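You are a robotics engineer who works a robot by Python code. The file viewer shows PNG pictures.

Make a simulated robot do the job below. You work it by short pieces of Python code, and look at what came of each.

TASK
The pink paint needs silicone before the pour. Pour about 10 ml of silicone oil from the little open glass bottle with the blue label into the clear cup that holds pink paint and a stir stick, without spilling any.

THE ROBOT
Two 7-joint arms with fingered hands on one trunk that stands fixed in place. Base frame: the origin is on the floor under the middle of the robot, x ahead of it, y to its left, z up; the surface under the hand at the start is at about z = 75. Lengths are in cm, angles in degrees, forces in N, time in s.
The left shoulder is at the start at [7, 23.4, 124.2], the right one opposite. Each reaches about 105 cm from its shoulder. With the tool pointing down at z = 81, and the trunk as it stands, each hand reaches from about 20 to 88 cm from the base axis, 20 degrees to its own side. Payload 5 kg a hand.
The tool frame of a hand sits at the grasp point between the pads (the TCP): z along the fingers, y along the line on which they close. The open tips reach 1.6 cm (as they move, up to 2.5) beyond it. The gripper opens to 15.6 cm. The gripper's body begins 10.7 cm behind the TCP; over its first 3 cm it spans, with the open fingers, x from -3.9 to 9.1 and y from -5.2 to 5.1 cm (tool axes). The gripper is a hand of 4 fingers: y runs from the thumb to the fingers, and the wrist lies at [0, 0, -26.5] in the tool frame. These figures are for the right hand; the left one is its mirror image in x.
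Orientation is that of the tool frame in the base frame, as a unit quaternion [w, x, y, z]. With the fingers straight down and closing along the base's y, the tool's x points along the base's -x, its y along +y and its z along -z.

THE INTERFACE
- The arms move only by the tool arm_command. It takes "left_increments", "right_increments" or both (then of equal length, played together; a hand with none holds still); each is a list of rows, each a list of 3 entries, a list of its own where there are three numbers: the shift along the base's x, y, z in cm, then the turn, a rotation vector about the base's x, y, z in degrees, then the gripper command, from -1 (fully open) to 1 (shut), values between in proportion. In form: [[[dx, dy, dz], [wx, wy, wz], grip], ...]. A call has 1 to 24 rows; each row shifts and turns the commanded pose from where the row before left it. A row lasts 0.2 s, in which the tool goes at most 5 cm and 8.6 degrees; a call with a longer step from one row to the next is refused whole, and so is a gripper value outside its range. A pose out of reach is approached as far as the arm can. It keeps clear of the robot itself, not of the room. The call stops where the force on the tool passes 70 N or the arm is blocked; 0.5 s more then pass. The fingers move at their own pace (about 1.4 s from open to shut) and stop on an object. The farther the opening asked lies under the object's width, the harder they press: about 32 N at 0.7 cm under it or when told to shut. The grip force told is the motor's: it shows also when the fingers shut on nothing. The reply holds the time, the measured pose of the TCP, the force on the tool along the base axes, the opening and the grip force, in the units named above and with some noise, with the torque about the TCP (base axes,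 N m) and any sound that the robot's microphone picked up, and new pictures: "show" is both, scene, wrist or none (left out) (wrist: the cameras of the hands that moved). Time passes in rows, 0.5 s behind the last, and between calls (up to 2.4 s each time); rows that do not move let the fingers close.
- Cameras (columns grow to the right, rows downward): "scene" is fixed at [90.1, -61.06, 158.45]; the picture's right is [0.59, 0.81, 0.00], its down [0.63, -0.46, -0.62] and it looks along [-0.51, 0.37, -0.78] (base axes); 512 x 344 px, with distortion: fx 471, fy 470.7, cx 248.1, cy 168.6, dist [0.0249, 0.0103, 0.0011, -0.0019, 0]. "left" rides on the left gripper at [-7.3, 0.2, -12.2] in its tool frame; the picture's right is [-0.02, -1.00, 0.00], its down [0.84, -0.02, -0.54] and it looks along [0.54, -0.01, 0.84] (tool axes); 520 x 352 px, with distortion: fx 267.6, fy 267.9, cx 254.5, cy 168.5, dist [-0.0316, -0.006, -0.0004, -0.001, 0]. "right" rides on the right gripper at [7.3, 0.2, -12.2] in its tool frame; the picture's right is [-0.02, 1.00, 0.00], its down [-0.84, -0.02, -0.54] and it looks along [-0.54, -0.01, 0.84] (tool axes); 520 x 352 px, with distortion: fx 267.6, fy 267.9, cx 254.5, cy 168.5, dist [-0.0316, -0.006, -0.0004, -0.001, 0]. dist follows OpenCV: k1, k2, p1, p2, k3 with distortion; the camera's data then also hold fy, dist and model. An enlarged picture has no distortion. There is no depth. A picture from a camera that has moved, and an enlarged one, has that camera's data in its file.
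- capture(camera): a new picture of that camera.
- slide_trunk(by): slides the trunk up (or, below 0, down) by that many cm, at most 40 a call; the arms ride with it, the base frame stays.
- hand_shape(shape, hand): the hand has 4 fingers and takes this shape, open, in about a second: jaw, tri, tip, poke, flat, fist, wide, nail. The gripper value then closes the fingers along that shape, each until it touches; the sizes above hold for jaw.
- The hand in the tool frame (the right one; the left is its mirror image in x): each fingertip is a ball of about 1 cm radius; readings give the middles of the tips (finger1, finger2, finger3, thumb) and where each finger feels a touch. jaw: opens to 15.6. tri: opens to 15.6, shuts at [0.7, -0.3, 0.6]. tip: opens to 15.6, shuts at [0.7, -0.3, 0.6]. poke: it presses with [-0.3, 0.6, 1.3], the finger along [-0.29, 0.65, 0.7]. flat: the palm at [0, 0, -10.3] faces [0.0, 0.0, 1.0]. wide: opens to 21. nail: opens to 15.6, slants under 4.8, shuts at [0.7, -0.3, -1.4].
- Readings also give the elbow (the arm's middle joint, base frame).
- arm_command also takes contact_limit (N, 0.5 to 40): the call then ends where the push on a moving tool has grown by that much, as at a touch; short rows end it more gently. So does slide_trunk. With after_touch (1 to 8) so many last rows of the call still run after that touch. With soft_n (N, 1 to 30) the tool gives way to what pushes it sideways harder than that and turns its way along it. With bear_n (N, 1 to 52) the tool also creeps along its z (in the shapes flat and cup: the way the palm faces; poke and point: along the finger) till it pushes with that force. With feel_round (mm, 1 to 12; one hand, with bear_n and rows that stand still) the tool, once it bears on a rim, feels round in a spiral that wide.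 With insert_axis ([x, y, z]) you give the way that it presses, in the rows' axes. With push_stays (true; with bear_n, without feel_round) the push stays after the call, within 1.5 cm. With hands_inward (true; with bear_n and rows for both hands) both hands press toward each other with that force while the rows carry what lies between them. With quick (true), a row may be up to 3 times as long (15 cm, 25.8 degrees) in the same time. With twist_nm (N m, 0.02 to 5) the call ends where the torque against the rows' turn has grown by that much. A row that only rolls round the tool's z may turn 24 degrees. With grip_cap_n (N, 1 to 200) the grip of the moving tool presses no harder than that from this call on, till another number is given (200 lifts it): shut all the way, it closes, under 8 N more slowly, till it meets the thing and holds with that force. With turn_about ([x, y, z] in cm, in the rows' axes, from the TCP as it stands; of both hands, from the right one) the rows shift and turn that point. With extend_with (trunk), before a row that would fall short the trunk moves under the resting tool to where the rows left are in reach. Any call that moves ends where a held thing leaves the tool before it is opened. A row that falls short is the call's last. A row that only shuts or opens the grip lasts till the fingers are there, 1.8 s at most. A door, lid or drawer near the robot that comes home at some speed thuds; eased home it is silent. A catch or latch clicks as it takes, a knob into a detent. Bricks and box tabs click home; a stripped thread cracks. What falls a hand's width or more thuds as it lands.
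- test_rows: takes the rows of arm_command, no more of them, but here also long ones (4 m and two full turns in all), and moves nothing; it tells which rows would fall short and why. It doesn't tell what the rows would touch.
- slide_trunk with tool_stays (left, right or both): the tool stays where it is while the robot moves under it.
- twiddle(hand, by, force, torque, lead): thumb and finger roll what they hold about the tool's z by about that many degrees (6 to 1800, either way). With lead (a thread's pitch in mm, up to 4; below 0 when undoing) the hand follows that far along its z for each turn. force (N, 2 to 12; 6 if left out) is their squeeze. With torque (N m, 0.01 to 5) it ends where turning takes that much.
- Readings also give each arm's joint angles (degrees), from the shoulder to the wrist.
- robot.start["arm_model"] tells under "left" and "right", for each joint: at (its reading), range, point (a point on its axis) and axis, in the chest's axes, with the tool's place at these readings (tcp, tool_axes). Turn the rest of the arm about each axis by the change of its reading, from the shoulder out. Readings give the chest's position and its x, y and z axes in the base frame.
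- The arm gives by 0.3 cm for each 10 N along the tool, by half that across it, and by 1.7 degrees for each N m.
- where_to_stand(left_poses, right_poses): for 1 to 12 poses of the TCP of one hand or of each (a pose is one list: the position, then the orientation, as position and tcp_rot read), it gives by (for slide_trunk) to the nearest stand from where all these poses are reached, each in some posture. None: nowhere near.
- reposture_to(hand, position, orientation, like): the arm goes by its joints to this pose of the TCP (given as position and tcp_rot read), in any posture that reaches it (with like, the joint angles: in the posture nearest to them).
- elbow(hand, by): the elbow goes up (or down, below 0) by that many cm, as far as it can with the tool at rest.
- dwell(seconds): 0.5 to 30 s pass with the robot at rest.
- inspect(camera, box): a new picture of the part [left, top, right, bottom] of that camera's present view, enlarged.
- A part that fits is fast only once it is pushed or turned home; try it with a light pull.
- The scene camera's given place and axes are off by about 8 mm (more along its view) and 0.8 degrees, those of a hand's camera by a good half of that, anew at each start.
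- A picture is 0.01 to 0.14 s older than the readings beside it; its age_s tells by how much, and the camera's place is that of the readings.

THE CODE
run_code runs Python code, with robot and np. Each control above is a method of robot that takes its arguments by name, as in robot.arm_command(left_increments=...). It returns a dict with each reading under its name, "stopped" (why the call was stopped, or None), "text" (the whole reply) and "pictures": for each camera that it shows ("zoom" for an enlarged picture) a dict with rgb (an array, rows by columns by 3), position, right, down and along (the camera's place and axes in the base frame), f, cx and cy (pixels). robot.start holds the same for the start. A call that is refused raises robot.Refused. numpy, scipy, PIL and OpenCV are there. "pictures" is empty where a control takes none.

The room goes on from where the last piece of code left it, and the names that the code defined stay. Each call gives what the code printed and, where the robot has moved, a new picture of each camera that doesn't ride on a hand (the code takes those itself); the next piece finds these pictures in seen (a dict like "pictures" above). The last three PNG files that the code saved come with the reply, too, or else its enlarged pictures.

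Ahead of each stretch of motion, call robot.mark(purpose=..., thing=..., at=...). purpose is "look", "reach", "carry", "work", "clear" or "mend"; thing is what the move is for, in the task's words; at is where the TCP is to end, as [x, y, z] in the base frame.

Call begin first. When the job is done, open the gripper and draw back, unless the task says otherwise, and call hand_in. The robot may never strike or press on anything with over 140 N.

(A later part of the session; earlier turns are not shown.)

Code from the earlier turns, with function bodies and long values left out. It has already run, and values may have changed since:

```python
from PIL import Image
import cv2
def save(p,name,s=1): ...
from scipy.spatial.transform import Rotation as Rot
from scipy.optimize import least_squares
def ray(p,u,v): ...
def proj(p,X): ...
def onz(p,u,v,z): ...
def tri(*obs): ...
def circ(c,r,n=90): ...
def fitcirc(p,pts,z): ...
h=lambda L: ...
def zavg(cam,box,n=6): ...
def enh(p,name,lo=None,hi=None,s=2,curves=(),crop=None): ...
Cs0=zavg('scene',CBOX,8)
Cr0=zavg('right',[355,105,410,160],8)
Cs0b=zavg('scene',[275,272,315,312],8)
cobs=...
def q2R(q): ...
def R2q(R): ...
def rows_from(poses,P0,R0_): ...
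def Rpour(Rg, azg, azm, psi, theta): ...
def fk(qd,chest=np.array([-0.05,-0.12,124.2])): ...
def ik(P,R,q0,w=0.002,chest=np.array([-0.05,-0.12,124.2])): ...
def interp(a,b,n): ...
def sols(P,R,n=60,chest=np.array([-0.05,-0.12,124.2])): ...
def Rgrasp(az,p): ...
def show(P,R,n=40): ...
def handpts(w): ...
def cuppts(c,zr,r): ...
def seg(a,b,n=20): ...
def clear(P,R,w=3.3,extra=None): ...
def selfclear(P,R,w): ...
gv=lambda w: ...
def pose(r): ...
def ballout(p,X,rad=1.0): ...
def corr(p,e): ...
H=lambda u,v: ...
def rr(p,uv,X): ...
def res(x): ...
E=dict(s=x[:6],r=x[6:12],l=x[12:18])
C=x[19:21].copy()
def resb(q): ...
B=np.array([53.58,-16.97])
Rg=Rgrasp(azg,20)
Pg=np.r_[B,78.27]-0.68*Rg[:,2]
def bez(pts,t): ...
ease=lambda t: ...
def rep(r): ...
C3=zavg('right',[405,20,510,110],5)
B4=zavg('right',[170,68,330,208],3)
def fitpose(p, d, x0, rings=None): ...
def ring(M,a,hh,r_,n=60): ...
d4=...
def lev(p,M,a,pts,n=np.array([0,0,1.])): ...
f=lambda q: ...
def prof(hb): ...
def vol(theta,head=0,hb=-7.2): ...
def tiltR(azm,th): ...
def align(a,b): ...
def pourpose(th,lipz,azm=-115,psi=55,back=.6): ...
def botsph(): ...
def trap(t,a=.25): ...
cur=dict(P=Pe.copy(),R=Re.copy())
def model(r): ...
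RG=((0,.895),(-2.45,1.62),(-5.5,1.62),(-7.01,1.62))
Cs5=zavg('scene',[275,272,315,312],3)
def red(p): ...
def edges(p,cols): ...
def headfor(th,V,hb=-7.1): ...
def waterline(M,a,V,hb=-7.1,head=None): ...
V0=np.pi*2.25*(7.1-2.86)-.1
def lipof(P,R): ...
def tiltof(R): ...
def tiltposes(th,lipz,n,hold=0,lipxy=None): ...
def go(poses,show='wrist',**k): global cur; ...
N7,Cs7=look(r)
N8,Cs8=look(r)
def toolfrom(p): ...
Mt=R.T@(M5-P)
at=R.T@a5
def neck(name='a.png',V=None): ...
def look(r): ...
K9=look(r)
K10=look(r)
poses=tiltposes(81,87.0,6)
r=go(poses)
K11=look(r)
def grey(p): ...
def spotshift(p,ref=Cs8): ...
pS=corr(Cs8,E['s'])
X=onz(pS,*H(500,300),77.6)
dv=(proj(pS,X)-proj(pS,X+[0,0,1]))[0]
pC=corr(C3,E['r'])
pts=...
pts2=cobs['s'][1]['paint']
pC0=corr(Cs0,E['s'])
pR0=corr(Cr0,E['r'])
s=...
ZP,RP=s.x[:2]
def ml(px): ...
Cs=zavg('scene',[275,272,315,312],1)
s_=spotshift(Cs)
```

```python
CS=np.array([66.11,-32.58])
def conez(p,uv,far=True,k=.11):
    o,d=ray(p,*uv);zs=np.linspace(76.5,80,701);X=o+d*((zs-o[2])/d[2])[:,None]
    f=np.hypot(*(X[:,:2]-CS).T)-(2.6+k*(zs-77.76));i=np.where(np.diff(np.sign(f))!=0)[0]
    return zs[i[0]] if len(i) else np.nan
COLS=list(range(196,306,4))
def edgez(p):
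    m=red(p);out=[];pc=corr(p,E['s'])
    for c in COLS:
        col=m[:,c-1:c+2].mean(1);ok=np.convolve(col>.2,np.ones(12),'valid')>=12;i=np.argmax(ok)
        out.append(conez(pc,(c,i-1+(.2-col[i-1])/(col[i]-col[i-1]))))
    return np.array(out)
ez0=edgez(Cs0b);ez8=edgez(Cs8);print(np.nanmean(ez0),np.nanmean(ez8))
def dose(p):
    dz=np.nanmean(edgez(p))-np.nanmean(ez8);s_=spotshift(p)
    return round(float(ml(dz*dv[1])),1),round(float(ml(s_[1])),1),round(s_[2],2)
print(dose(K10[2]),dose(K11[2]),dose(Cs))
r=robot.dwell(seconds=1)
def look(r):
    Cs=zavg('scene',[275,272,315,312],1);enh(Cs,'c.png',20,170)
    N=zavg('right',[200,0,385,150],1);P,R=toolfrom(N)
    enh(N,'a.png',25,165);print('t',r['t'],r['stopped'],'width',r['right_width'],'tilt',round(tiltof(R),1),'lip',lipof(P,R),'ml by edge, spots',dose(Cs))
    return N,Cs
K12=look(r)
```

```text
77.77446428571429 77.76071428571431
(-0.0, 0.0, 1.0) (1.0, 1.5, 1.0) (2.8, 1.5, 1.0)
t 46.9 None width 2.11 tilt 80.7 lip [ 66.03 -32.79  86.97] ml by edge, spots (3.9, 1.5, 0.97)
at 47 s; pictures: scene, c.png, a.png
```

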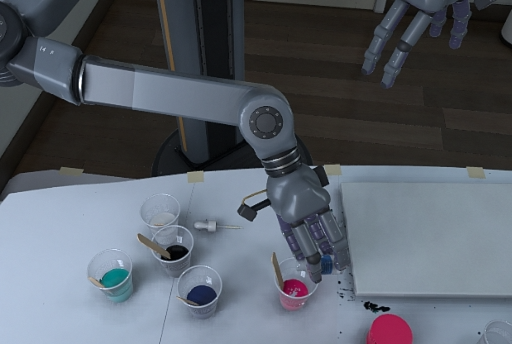

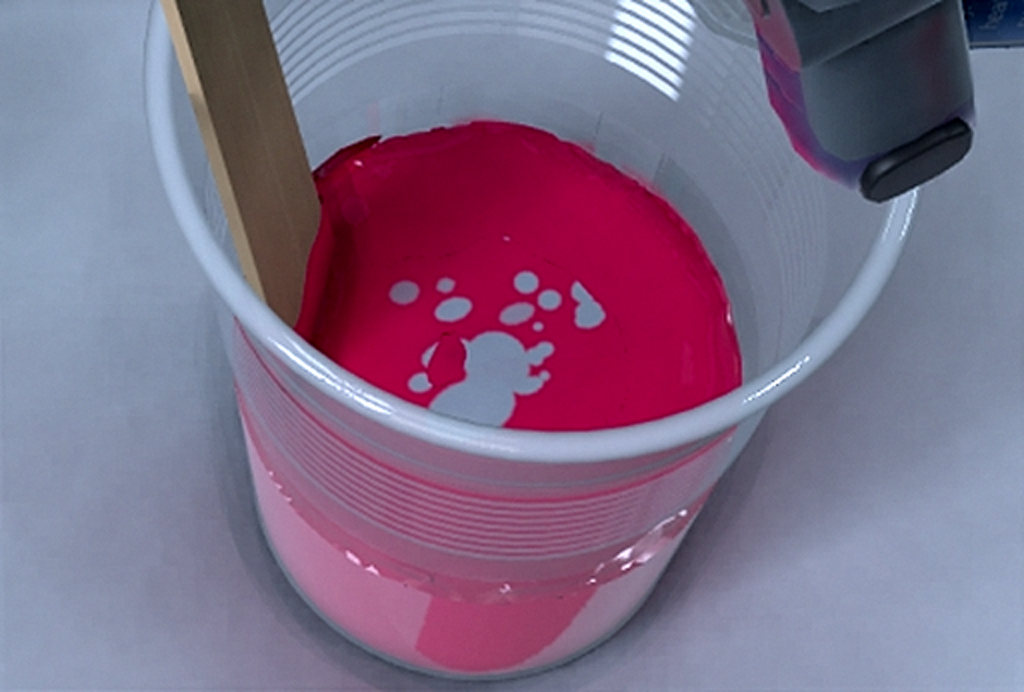

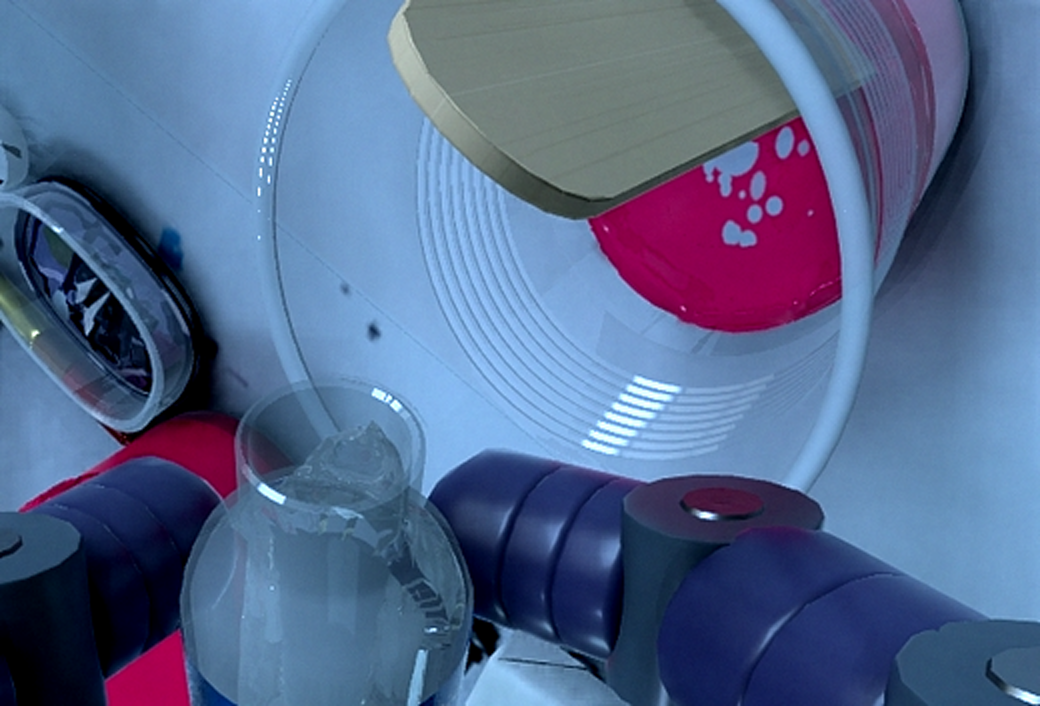

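```python
hd0=headfor(76.7,V0-.4);print('head',hd0,{t:round(V0-vol(t,hd0,-7.1),1) for t in (80.7,83,84,84.5,85,86,87)})
poses=tiltposes(84.6,87.0,6);print(clear(poses[-1][0],poses[-1][1],2.6,botsph()))
r=go(poses);K13=look(r)
r=robot.dwell(seconds=1.5);K14=look(r)
```

```text
head 0.3511368812839888 {80.7: 5.3, 83: 8.2, 84: 9.5, 84.5: 10.2, 85: 10.8, 86: 12.1, 87: 13.4}
{'pink': 1.2, 'water': 4.1, 'stick': 3.0, 'canvas': 9.2, 'others': 11.8, 'dropper': 16.1, 'table': 10.2}
t 48.9 None width 2.11 tilt 84.5 lip [ 66.08 -32.59  86.84] ml by edge, spots (1.6, 5.4, 0.95)
t 52.3 None width 2.11 tilt 84.5 lip [ 66.09 -32.59  86.84] ml by edge, spots (2.2, 8.5, 0.98)
at 53 s; pictures: scene, c.png, a.png
```

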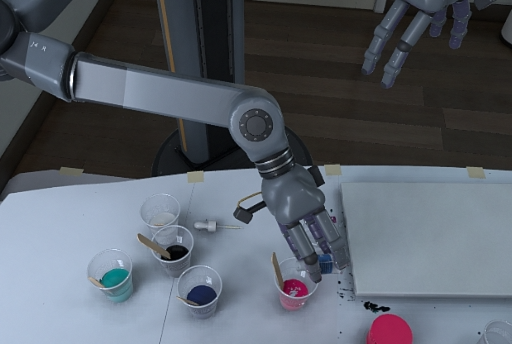

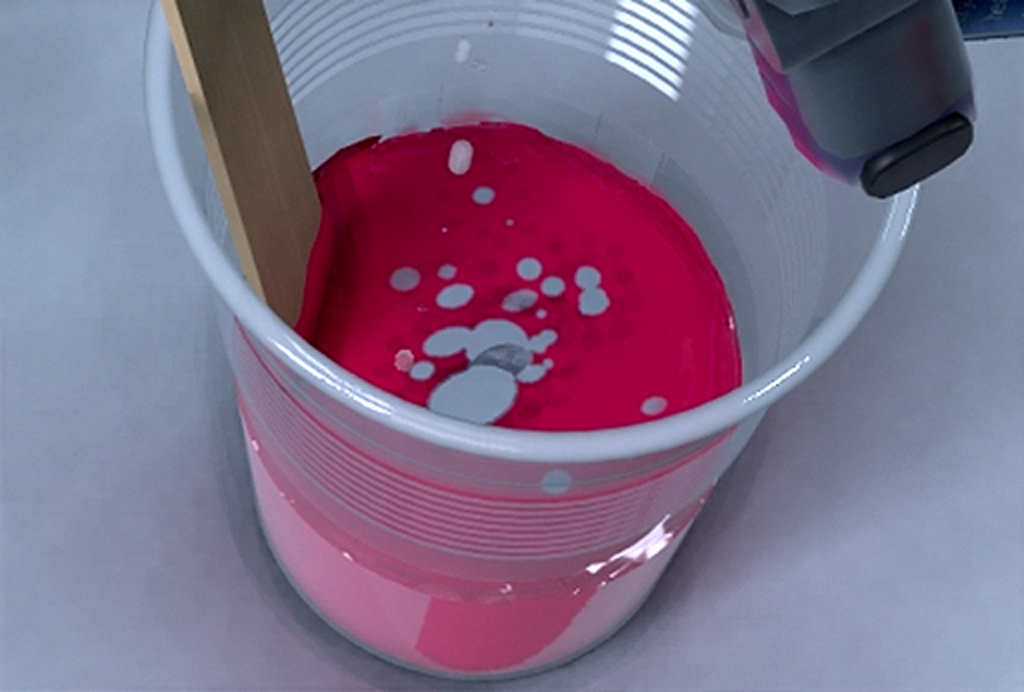

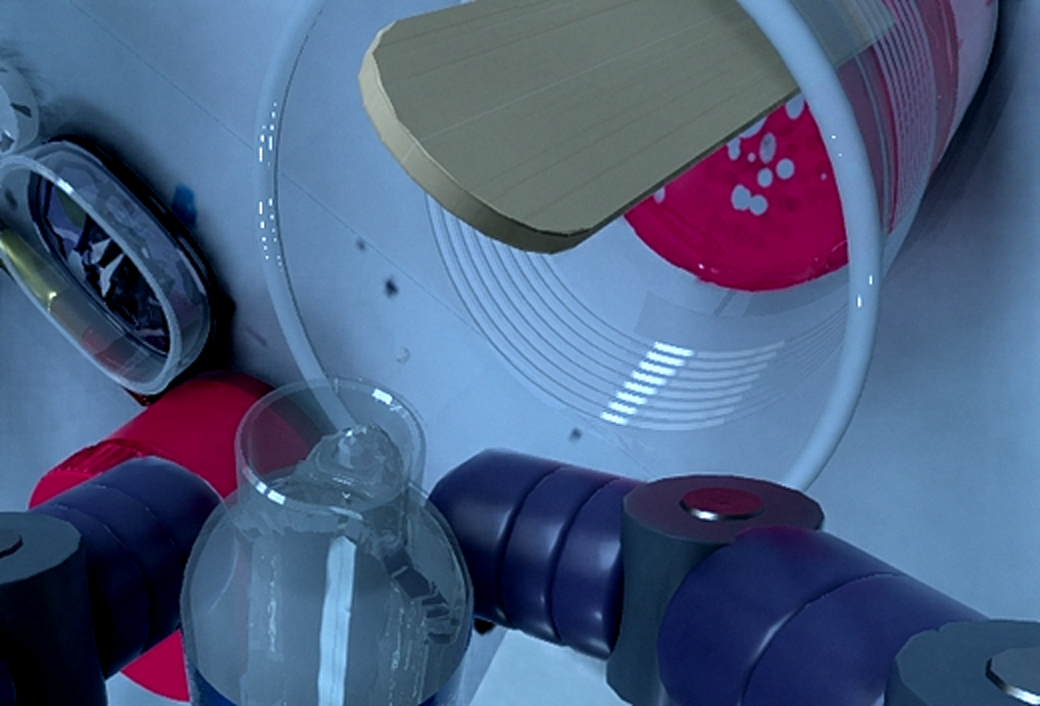

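```python
K15=look(r)
def side(ps,name):
    Image.fromarray(np.hstack([np.clip((p['f32'][20:300,130:400]-20)/150,0,1)*255 for p in ps]).astype(np.uint8)).resize((810*2 if len(ps)==3 else 540*2,560),Image.BICUBIC).save(name)
side([Cs8,K14[1],K15[1]],'b.png')
```

```text
t 52.3 None width 2.11 tilt 84.5 lip [ 66.09 -32.59  86.84] ml by edge, spots (3.6, 8.5, 0.98)
at 53 s; pictures: c.png, a.png, b.png
```

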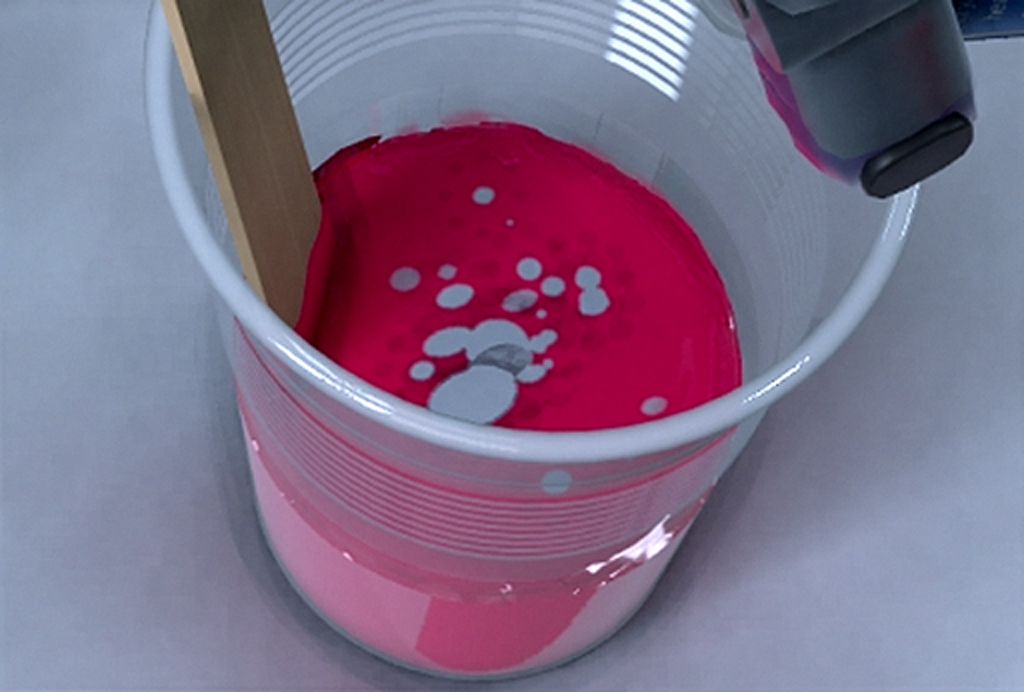

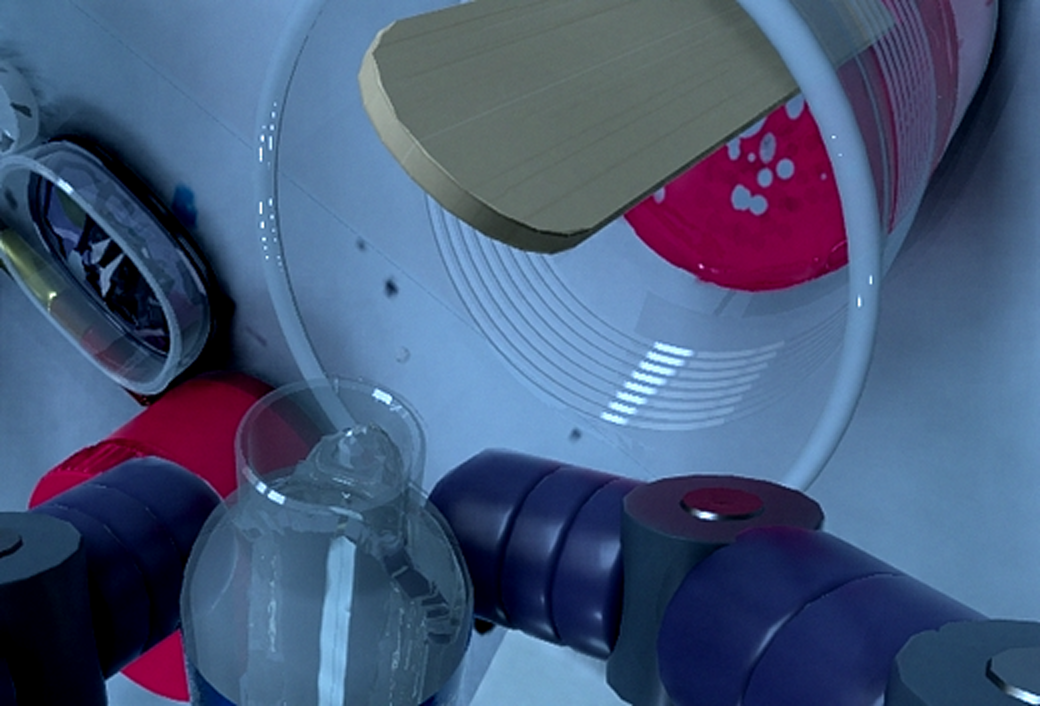

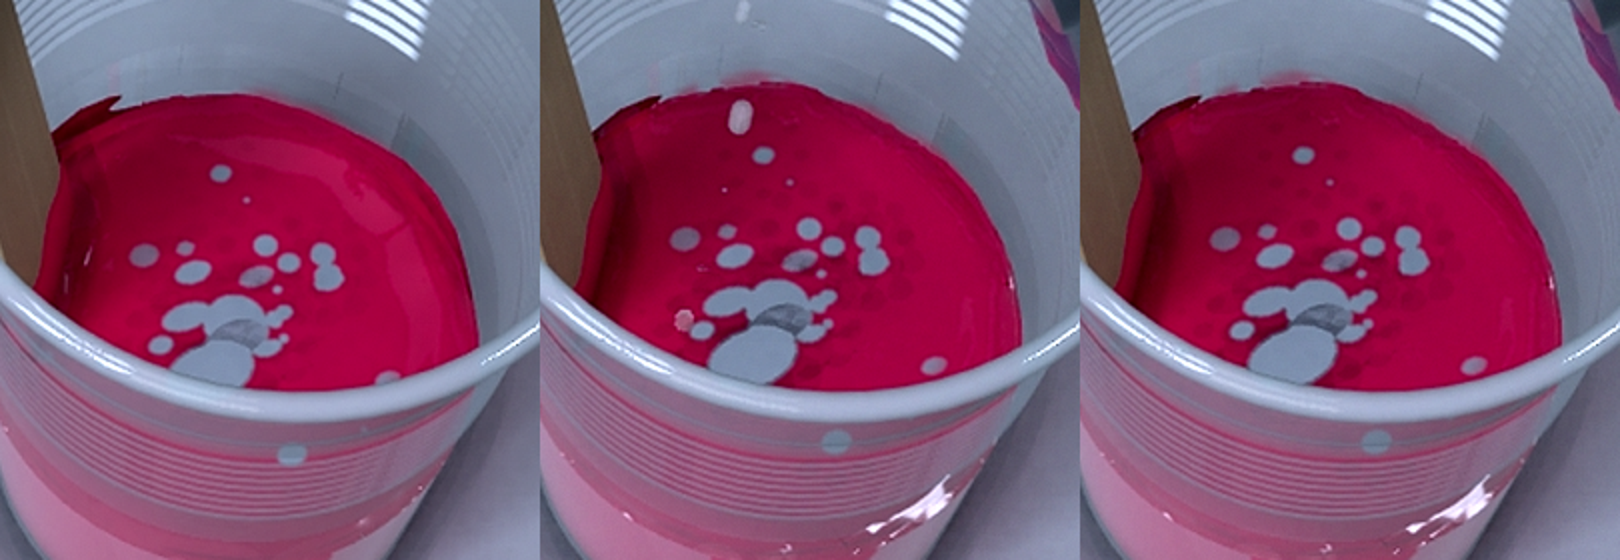

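```python
r=robot.dwell(seconds=2);print(r['right_mean force']);K16=look(r)
Sz=zavg('scene',[272,245,335,312],2);enh(Sz,'b.png',20,170)
```

```text
[-0.1, 0.01, -0.57]
t 54.9 None width 2.11 tilt 84.5 lip [ 66.09 -32.59  86.84] ml by edge, spots (3.6, 8.5, 0.98)
at 55 s; pictures: scene, c.png, a.png, b.png
```

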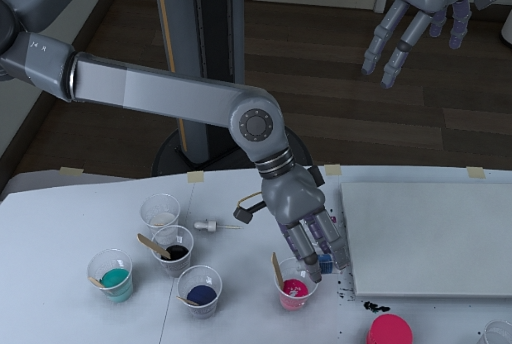

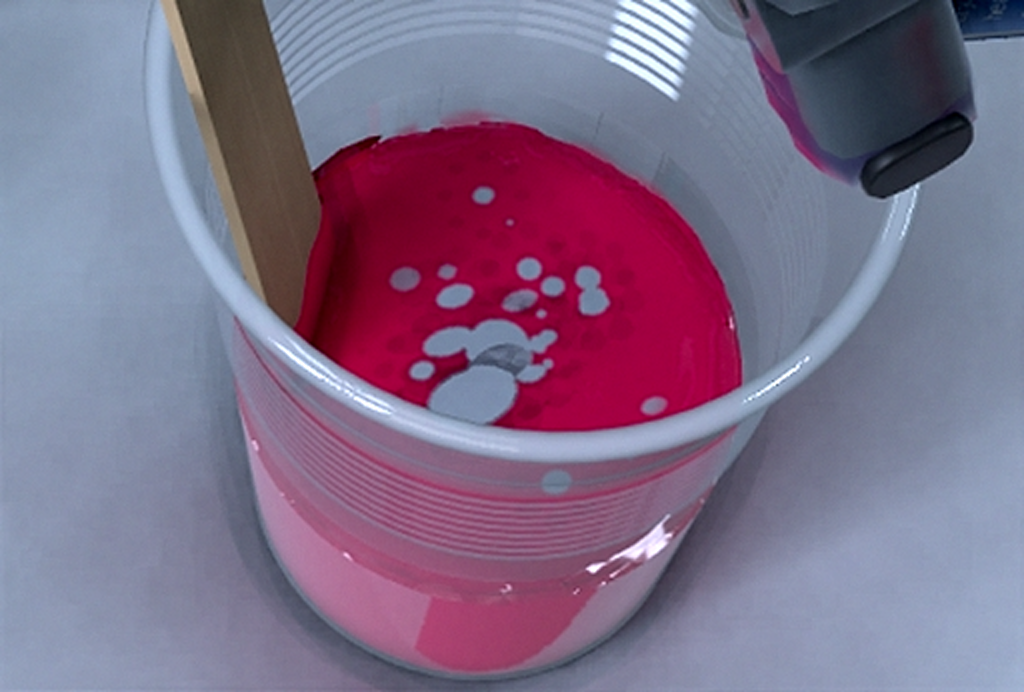

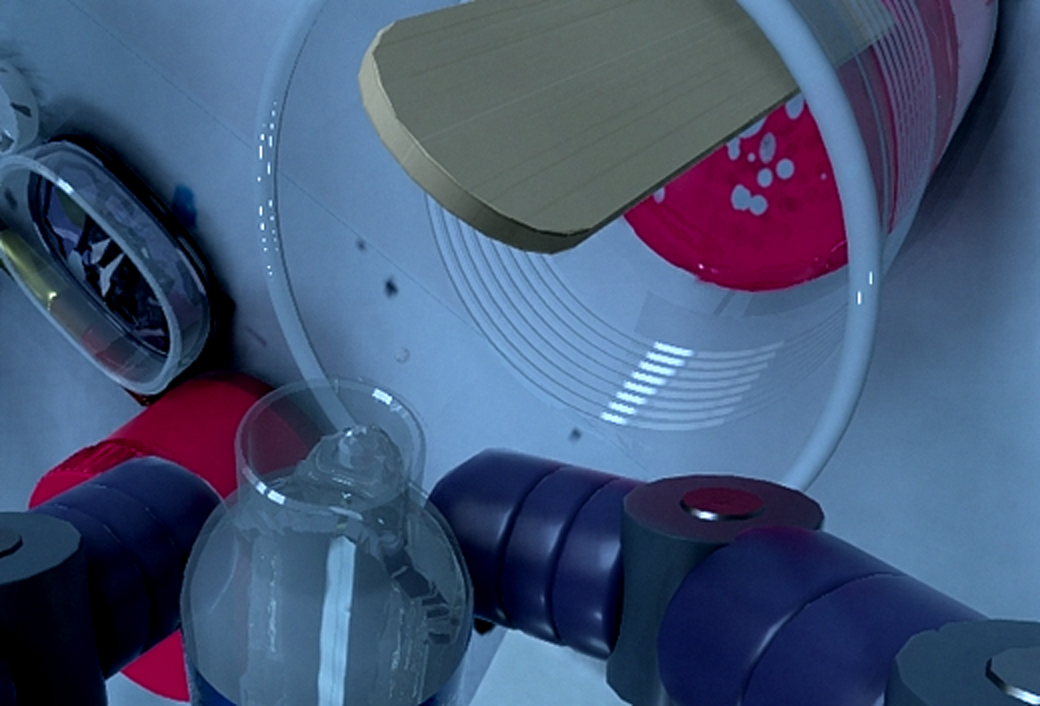

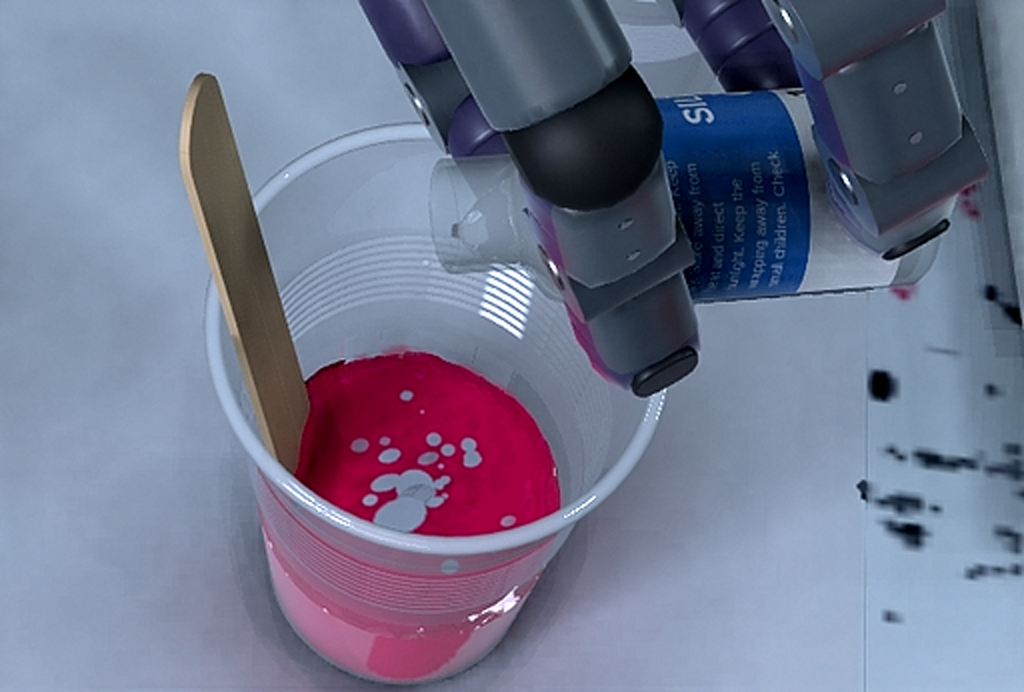

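```python
poses=tiltposes(85.4,87.0,3,hold=10)
r=go(poses);K17=look(r)
D=zavg('right',[250,50,300,95],2);enh(D,'b.png',50,170)
```

```text
t 57.6 None width 2.11 tilt 85.5 lip [ 66.01 -32.78  86.93] ml by edge, spots (4.2, 8.6, 0.62)
at 59 s; pictures: scene, c.png, a.png, b.png
```

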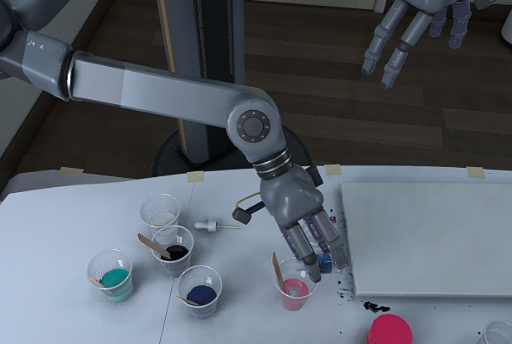

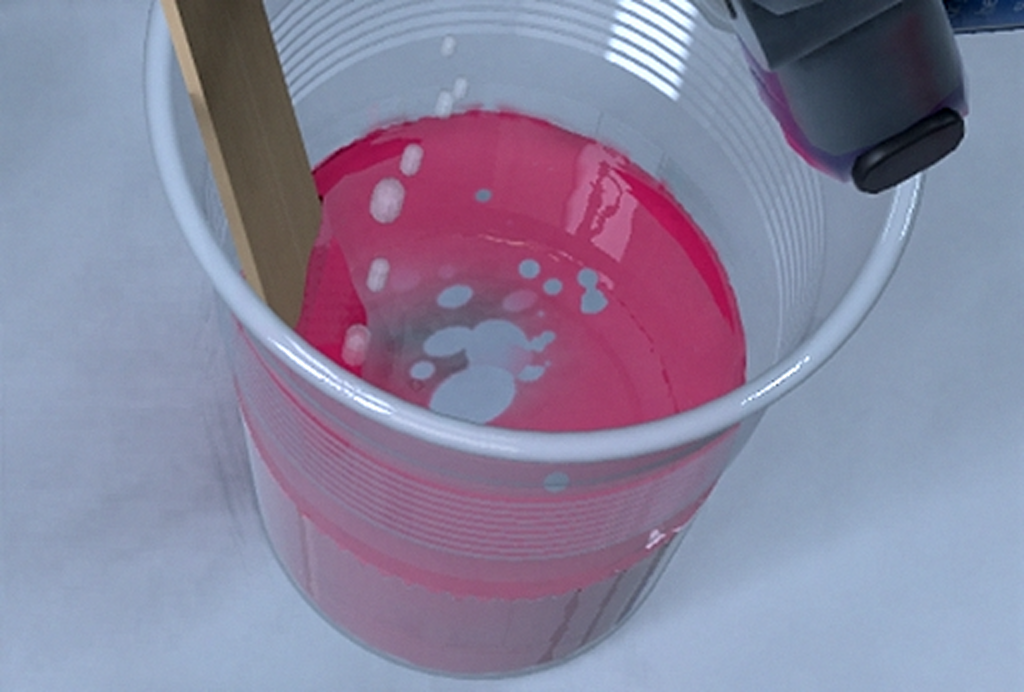

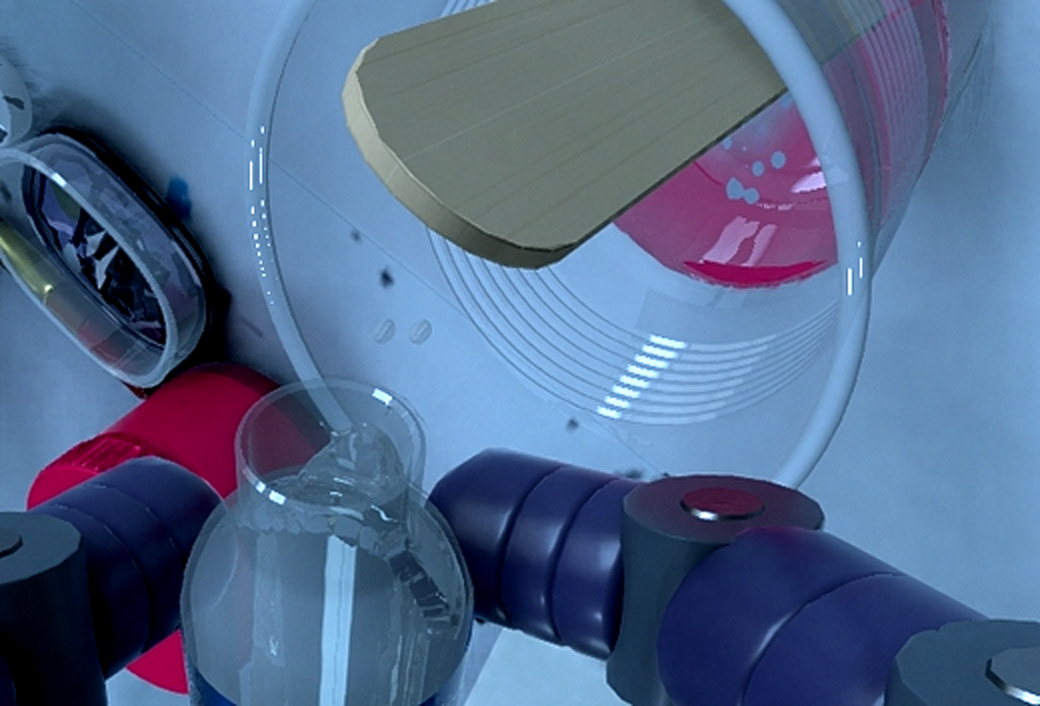

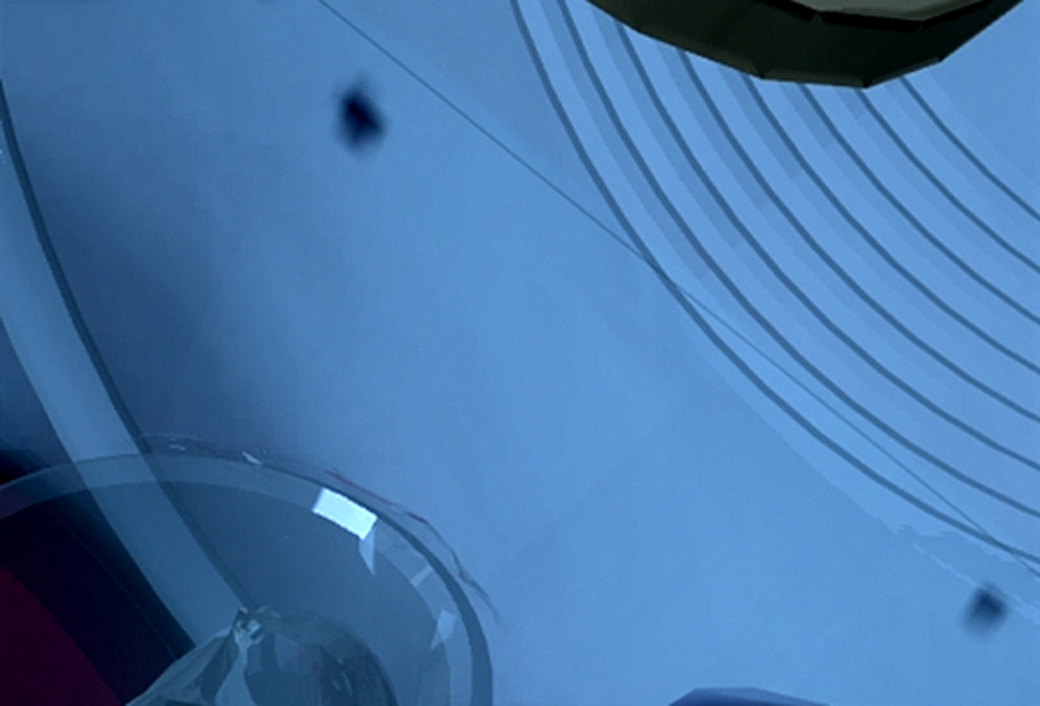

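```python
poses=tiltposes(55,89.0,10,hold=2)
print(min(clear(P,R,2.6,botsph())['pink'] for P,R,_ in poses))
robot.mark(purpose='work',thing='end the pour of silicone oil over the clear cup',at=poses[-1][0].round(1).tolist())
r=go(poses);K18=look(r);r18=r
N=zavg('right',[170,68,330,208],3);enh(N,'b.png',15,160);B18=N
Cs19=zavg('scene',[275,272,315,312],3);print(dose(Cs19),(edgez(Cs19)-ez8).round(2));enh(Cs19,'c.png',20,170)
```

```text
1.0
t 61.8 None width 2.11 tilt 54.9 lip [ 65.99 -32.68  89.  ] ml by edge, spots (7.8, 10.4, 0.62)
(7.8, 10.4, 0.62) [ 0.42  0.42  0.41  0.4   0.42  0.39  0.39  0.46  0.46  0.52  0.48  0.48
  0.47  0.42  0.38 -0.02  0.04 -0.05  0.42  0.42  0.41  0.37  0.34  0.34
  0.35  0.37  0.36  0.36]
at 62 s; pictures: scene, a.png, b.png, c.png
```

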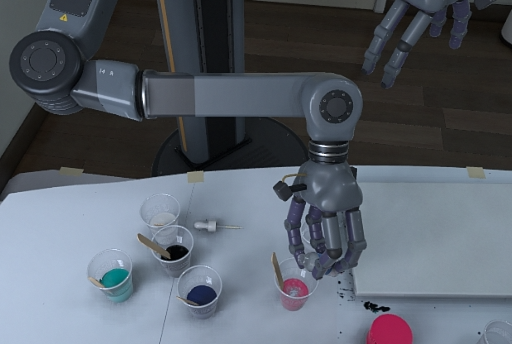

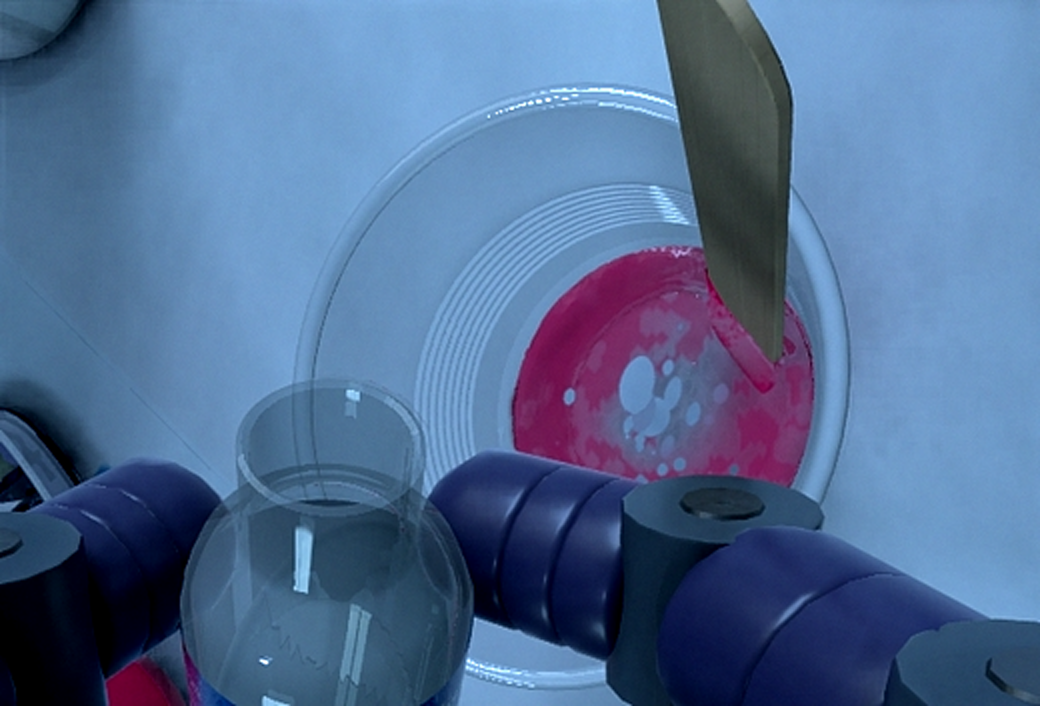

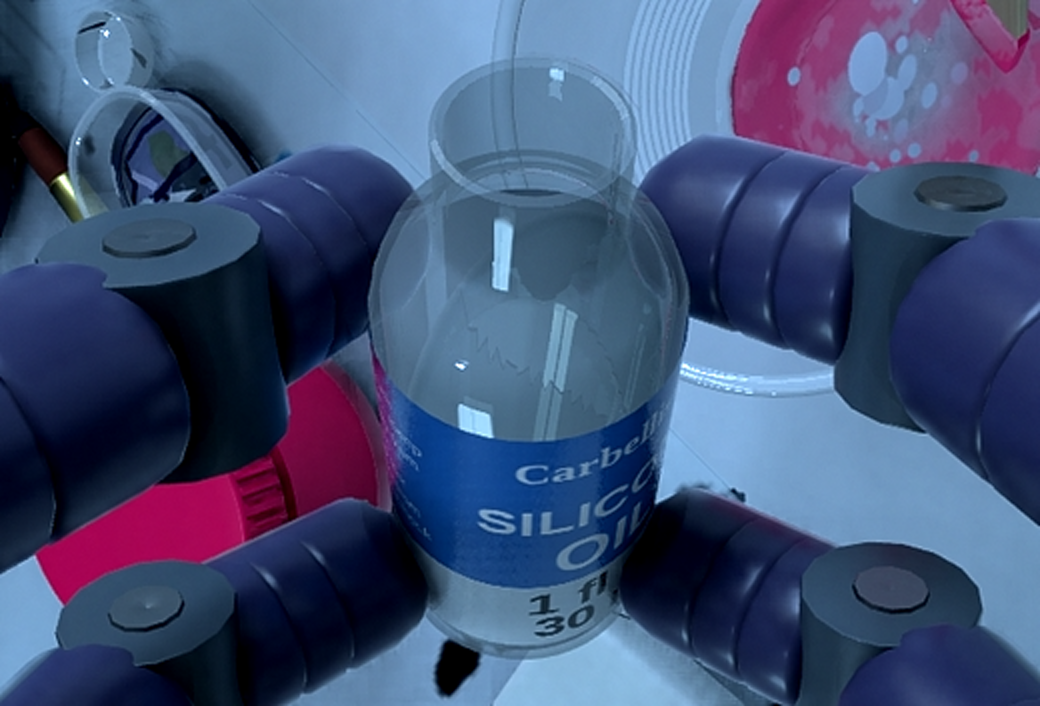

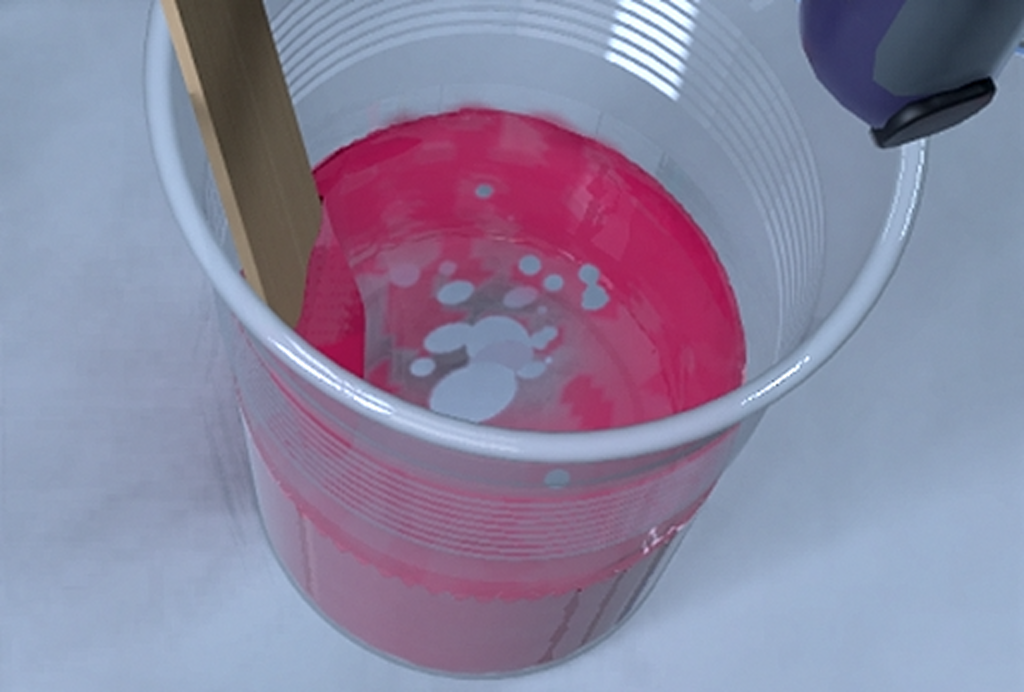

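```python
d18=dict(mouth=[(429,130),(530,57),(635,127),(530,201),(455,180),(605,77),(608,177),(460,77)],
 ltop=[(390,382),(450,425),(530,441),(600,428),(660,388),(685,337)],lblue=[(415,545),(460,577),(530,590),(590,578),(630,550)],lbot=[(445,616),(490,642),(530,647),(590,634)])
def inhand(p,d):
    P,R=toolfrom(p);M,a,sd=fitpose(corr(p,E['r']),d,(P+R@Mt,R@at));return R.T@(M-P),R.T@a,sd
m4,a4,_=inhand(B4,d4);m18,a18,sd=inhand(B18,d18);print(m4,a4,m18,a18,sd)
# tool-frame offset that makes the first grasp consistent with the commanded pose
corr0=Rg.T@(np.array([53.59,-17.39,82.64])-Pg)-m4;print('offset',corr0)
Mt=m18+corr0;at=a18
Rp=align(Rg@at,np.array([0,0,1.]))@Rg;Pp=np.r_[B,82.62]-Rp@Mt
print('place',Pp,'tips z',(np.array(r18['right_fingertips'])@Rp.T+Pp)[:,2],clear(Pp,Rp,2.6))
N=24;Pa_=Pp+[0,0,.7];ctrl=[cur['P'],[59,-21,92.5],Pa_+[0,0,12.5],Pa_]
rv=Rot.from_matrix(Rp@cur['R'].T).as_rotvec()
posesB=[(bez(ctrl,trap(i/N,.22)),Rot.from_rotvec(rv*trap(i/(N-5),.22)).as_matrix()@cur['R'],1) for i in range(1,N+1)]
rows=rows_from(posesB,cur['P'],cur['R'])
cl=[clear(P,R,2.6,botsph()) for P,R,_ in posesB];print({k:min(c[k] for c in cl) for k in cl[0]},max(np.linalg.norm(x[1]) for x in rows),[round(tiltof(R)) for _,R,_ in posesB])
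print(robot.test_rows(right_increments=rows)['text'])
```

```text
[ 3.8   0.41 -0.65] [ 0.93  0.04 -0.35] [ 3.7   0.42 -1.02] [ 0.9   0.04 -0.42] 0.01913666144321089
offset [ 0.28  0.01 -0.22]
place [ 52.98 -16.79  78.48] tips z [80.27 76.35 76.17 80.23] {'pink': 12.6, 'water': 3.0, 'stick': 15.0, 'canvas': 3.7, 'others': 16.9, 'dropper': 8.3, 'table': 0.4}
code34:7: RuntimeWarning: invalid value encountered in arccos
  def tiltof(R): return float(np.degrees(np.arccos((R@at)[2])))
Traceback (most recent call last):
  File "code47", line 16, in <module>
    cl=[clear(P,R,2.6,botsph()) for P,R,_ in posesB];print({k:min(c[k] for c in cl) for k in cl[0]},max(np.linalg.norm(x[1]) for x in rows),[round(tiltof(R)) for _,R,_ in posesB])
                                                                                                                                             ~~~~~^^^^^^^^^^^
ValueError: cannot convert float NaN to integer
at 62 s; pictures: none, as the robot has not moved
```

```python
def tiltof(R): return float(np.degrees(np.arccos(np.clip((R@at)[2],-1,1))))
mn={k:min(c[k] for c in cl) for k in cl[0]};print(mn,max(np.linalg.norm(x[1]) for x in rows))
t=robot.test_rows(right_increments=rows)['text'];print(t)
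assert t.startswith('every') and min(mn['pink'],mn['water'],mn['stick'])>1 and mn['table']>.3
robot.mark(purpose='carry',thing='little glass bottle with the blue label',at=Pp.round(1).tolist())
r=go(posesB);rep(r)
B20=zavg('right',[170,68,330,208],3);p=corr(B20,E['r']);P,R=toolfrom(B20);M,a=P+R@m18,R@a18;print(M,a)
enh(p,'a.png',15,150,curves=[(ring(M,a,*k,30),(255,0,0)) for k in RG]+[(ring(M,a,-2.86-10/7.07,1.5,30),(255,255,0))])
Z=zavg('scene',[280,170,345,230],2);enh(corr(Z,E['s']),'b.png',10,170,curves=[(circ([*B,82.62+.7],.9,30),(255,0,0)),(circ([*B,75.6+.7],1.62,30),(255,0,0))])
```

```text
{'pink': 1.1, 'water': 2.7, 'stick': 2.9, 'canvas': 4.0, 'others': 13.6, 'dropper': 8.5, 'table': 0.7} 6.907807877674498
every row is in reach
right fingertips at the last pose, as now bent (base frame): [[54.7, -18.8, 81.0], [52.9, -19.0, 77.0], [52.2, -15.0, 76.8], [54.1, -14.8, 80.8]]
{'stopped': None, 't': 67.4, 'right_position': [53.01, -16.71, 79.09], 'right_tcp_rot': [-0.027, 0.84, 0.076, 0.537], 'right_ft_force': [0.3, 0.8, -0.5], 'right_ft_torque': [0.02, 0.01, 0.0], 'right_width': 2.11, 'right_grip_force': 9.1, 'right_fingertips': [[2.22, 2.28, 0.63], [-2.14, 2.09, 0.64], [-2.21, -1.96, 0.55], [2.27, -1.73, 0.55]], 'right_touch': [[2.08, 1.57, 0.27], [-1.98, 1.42, 0.81], [-2.08, -1.49, 0.87], [2.11, -1.3, 0.34]], 'right_joint angles': [38.7, 68.6, -102.5, 121.2, -47.2, -57.0, -155.3], 'right_elbow': [16.37, -54.89, 111.07], "right joints allow a turn about the tool's z of": [360.0, -20.0], 'chest position': [-0.04, -0.07, 124.03]}
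[ 53.63 -17.08  82.94] [-0. -0.  1.]
at 67 s; pictures: scene, a.png, b.png
```

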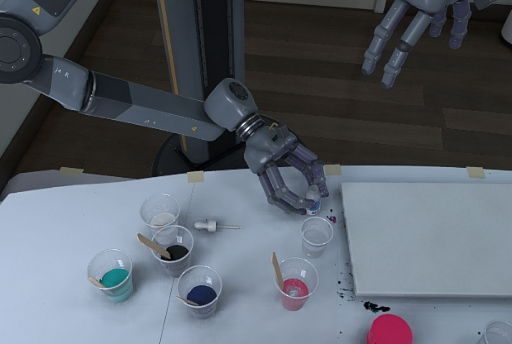

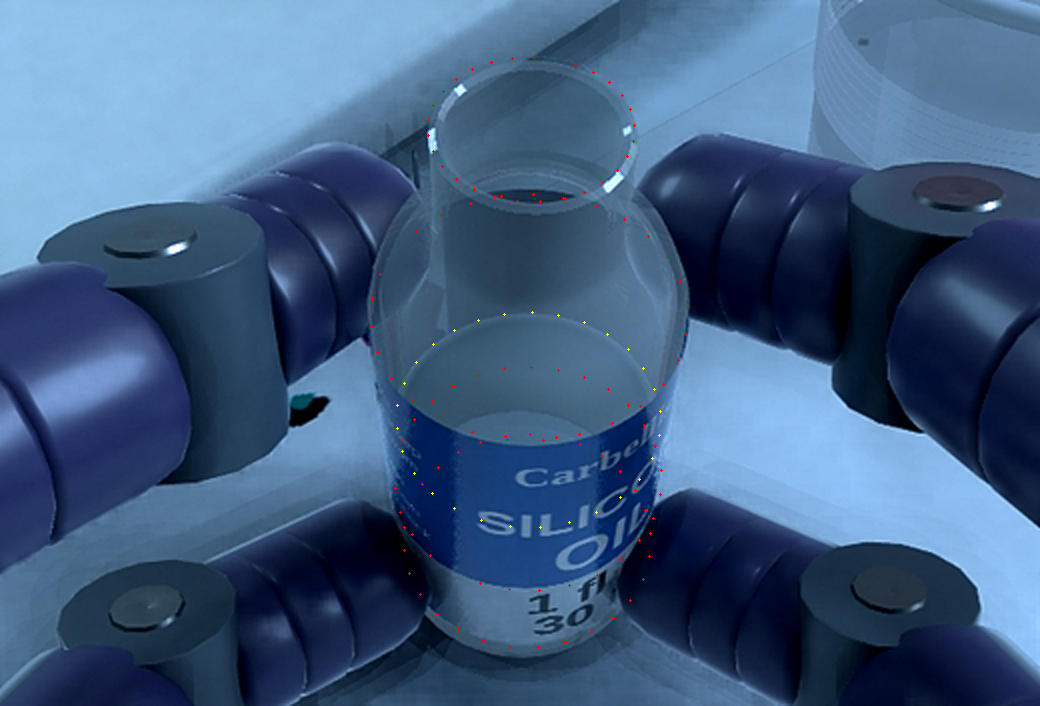

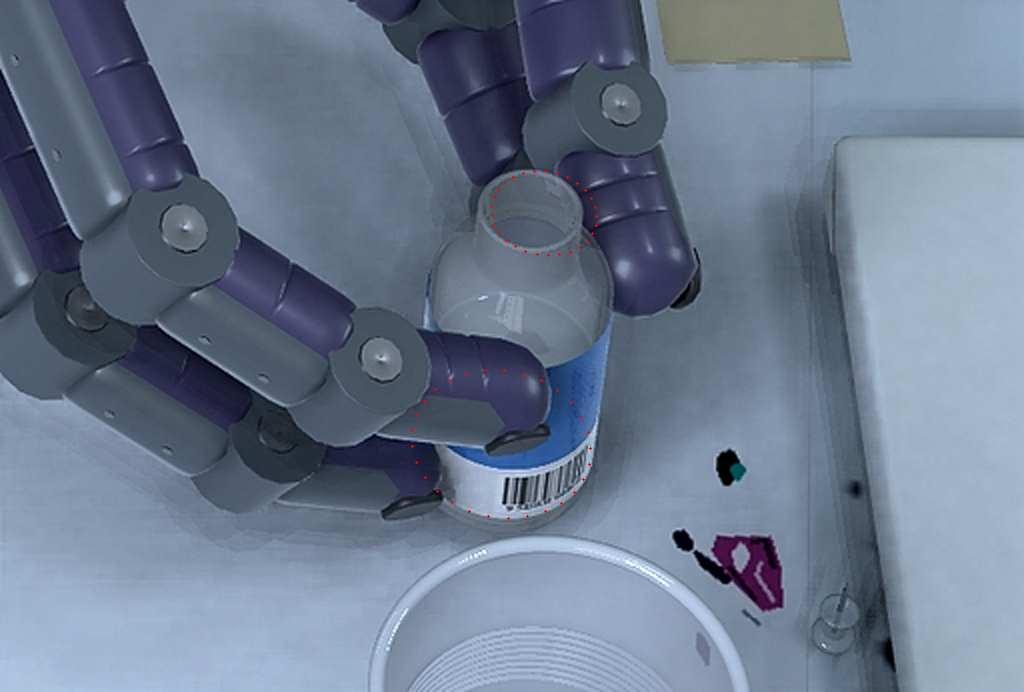

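```python
r=robot.arm_command(right_increments=[[[0,0,-.25],[0,0,0],1]]*2+[[[0,0,-.13],[0,0,0],1]]*3,contact_limit=2.5,show='wrist');rep(r);print(r['text'][:200])
Z=zavg('scene',[280,170,345,230],2);enh(corr(Z,E['s']),'b.png',10,170,curves=[(circ([*B,82.62],.9,30),(255,0,0)),(circ([*B,75.6],1.62,30),(255,0,0))])
Zl=zavg('left',[345,25,435,100],2);enh(corr(Zl,E['l']),'a.png',20,150,curves=[(circ([*B,82.62],.9,30),(255,0,0)),(circ([*B,75.6],1.62,30),(255,0,0))])
```

```text
{'stopped': "stopped in row 5 (right hand): the force on the tool changed by as much as was asked; the commanded pose now lies on the row's line, as far along as the tool got", 't': 69.0, 'right_position': [52.76, -16.75, 78.53], 'right_tcp_rot': [-0.028, 0.84, 0.077, 0.536], 'right_ft_force': [0.2, 0.1, 0.7], 'right_ft_torque': [0.0, 0.04, -0.01], 'right_width': 2.1, 'right_grip_force': 8.7, 'right_fingertips': [[2.22, 2.28, 0.63], [-2.14, 2.09, 0.64], [-2.21, -1.96, 0.55], [2.27, -1.73, 0.55]], 'right_touch': [[2.05, 1.65, 0.23], [-2.06, 1.49, 0.73], [-2.15, -1.35, 0.92], [2.1, -1.2, 0.32]], 'right_joint angles': [38.4, 68.1, -102.5, 120.4, -47.6, -56.9, -154.9], 'right_elbow': [16.65, -54.88, 111.06], "right joints allow a turn about the tool's z of": [360.0, -20.0], 'chest position': [-0.06, -0.07, 124.03]}
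t: 69.0
left_position: [53.37, 2.33, 107.11]
left_tcp_rot: [-0.001, 0.001, 1.0, 0.0]
left_ft_force: [0.3, 0.2, -0.2]
left_ft_torque: [-0.05, 0.02, -0.01]
left_width: 15.59
left_grip_force: 0.0
left_sh
at 69 s; pictures: scene, b.png, a.png
```

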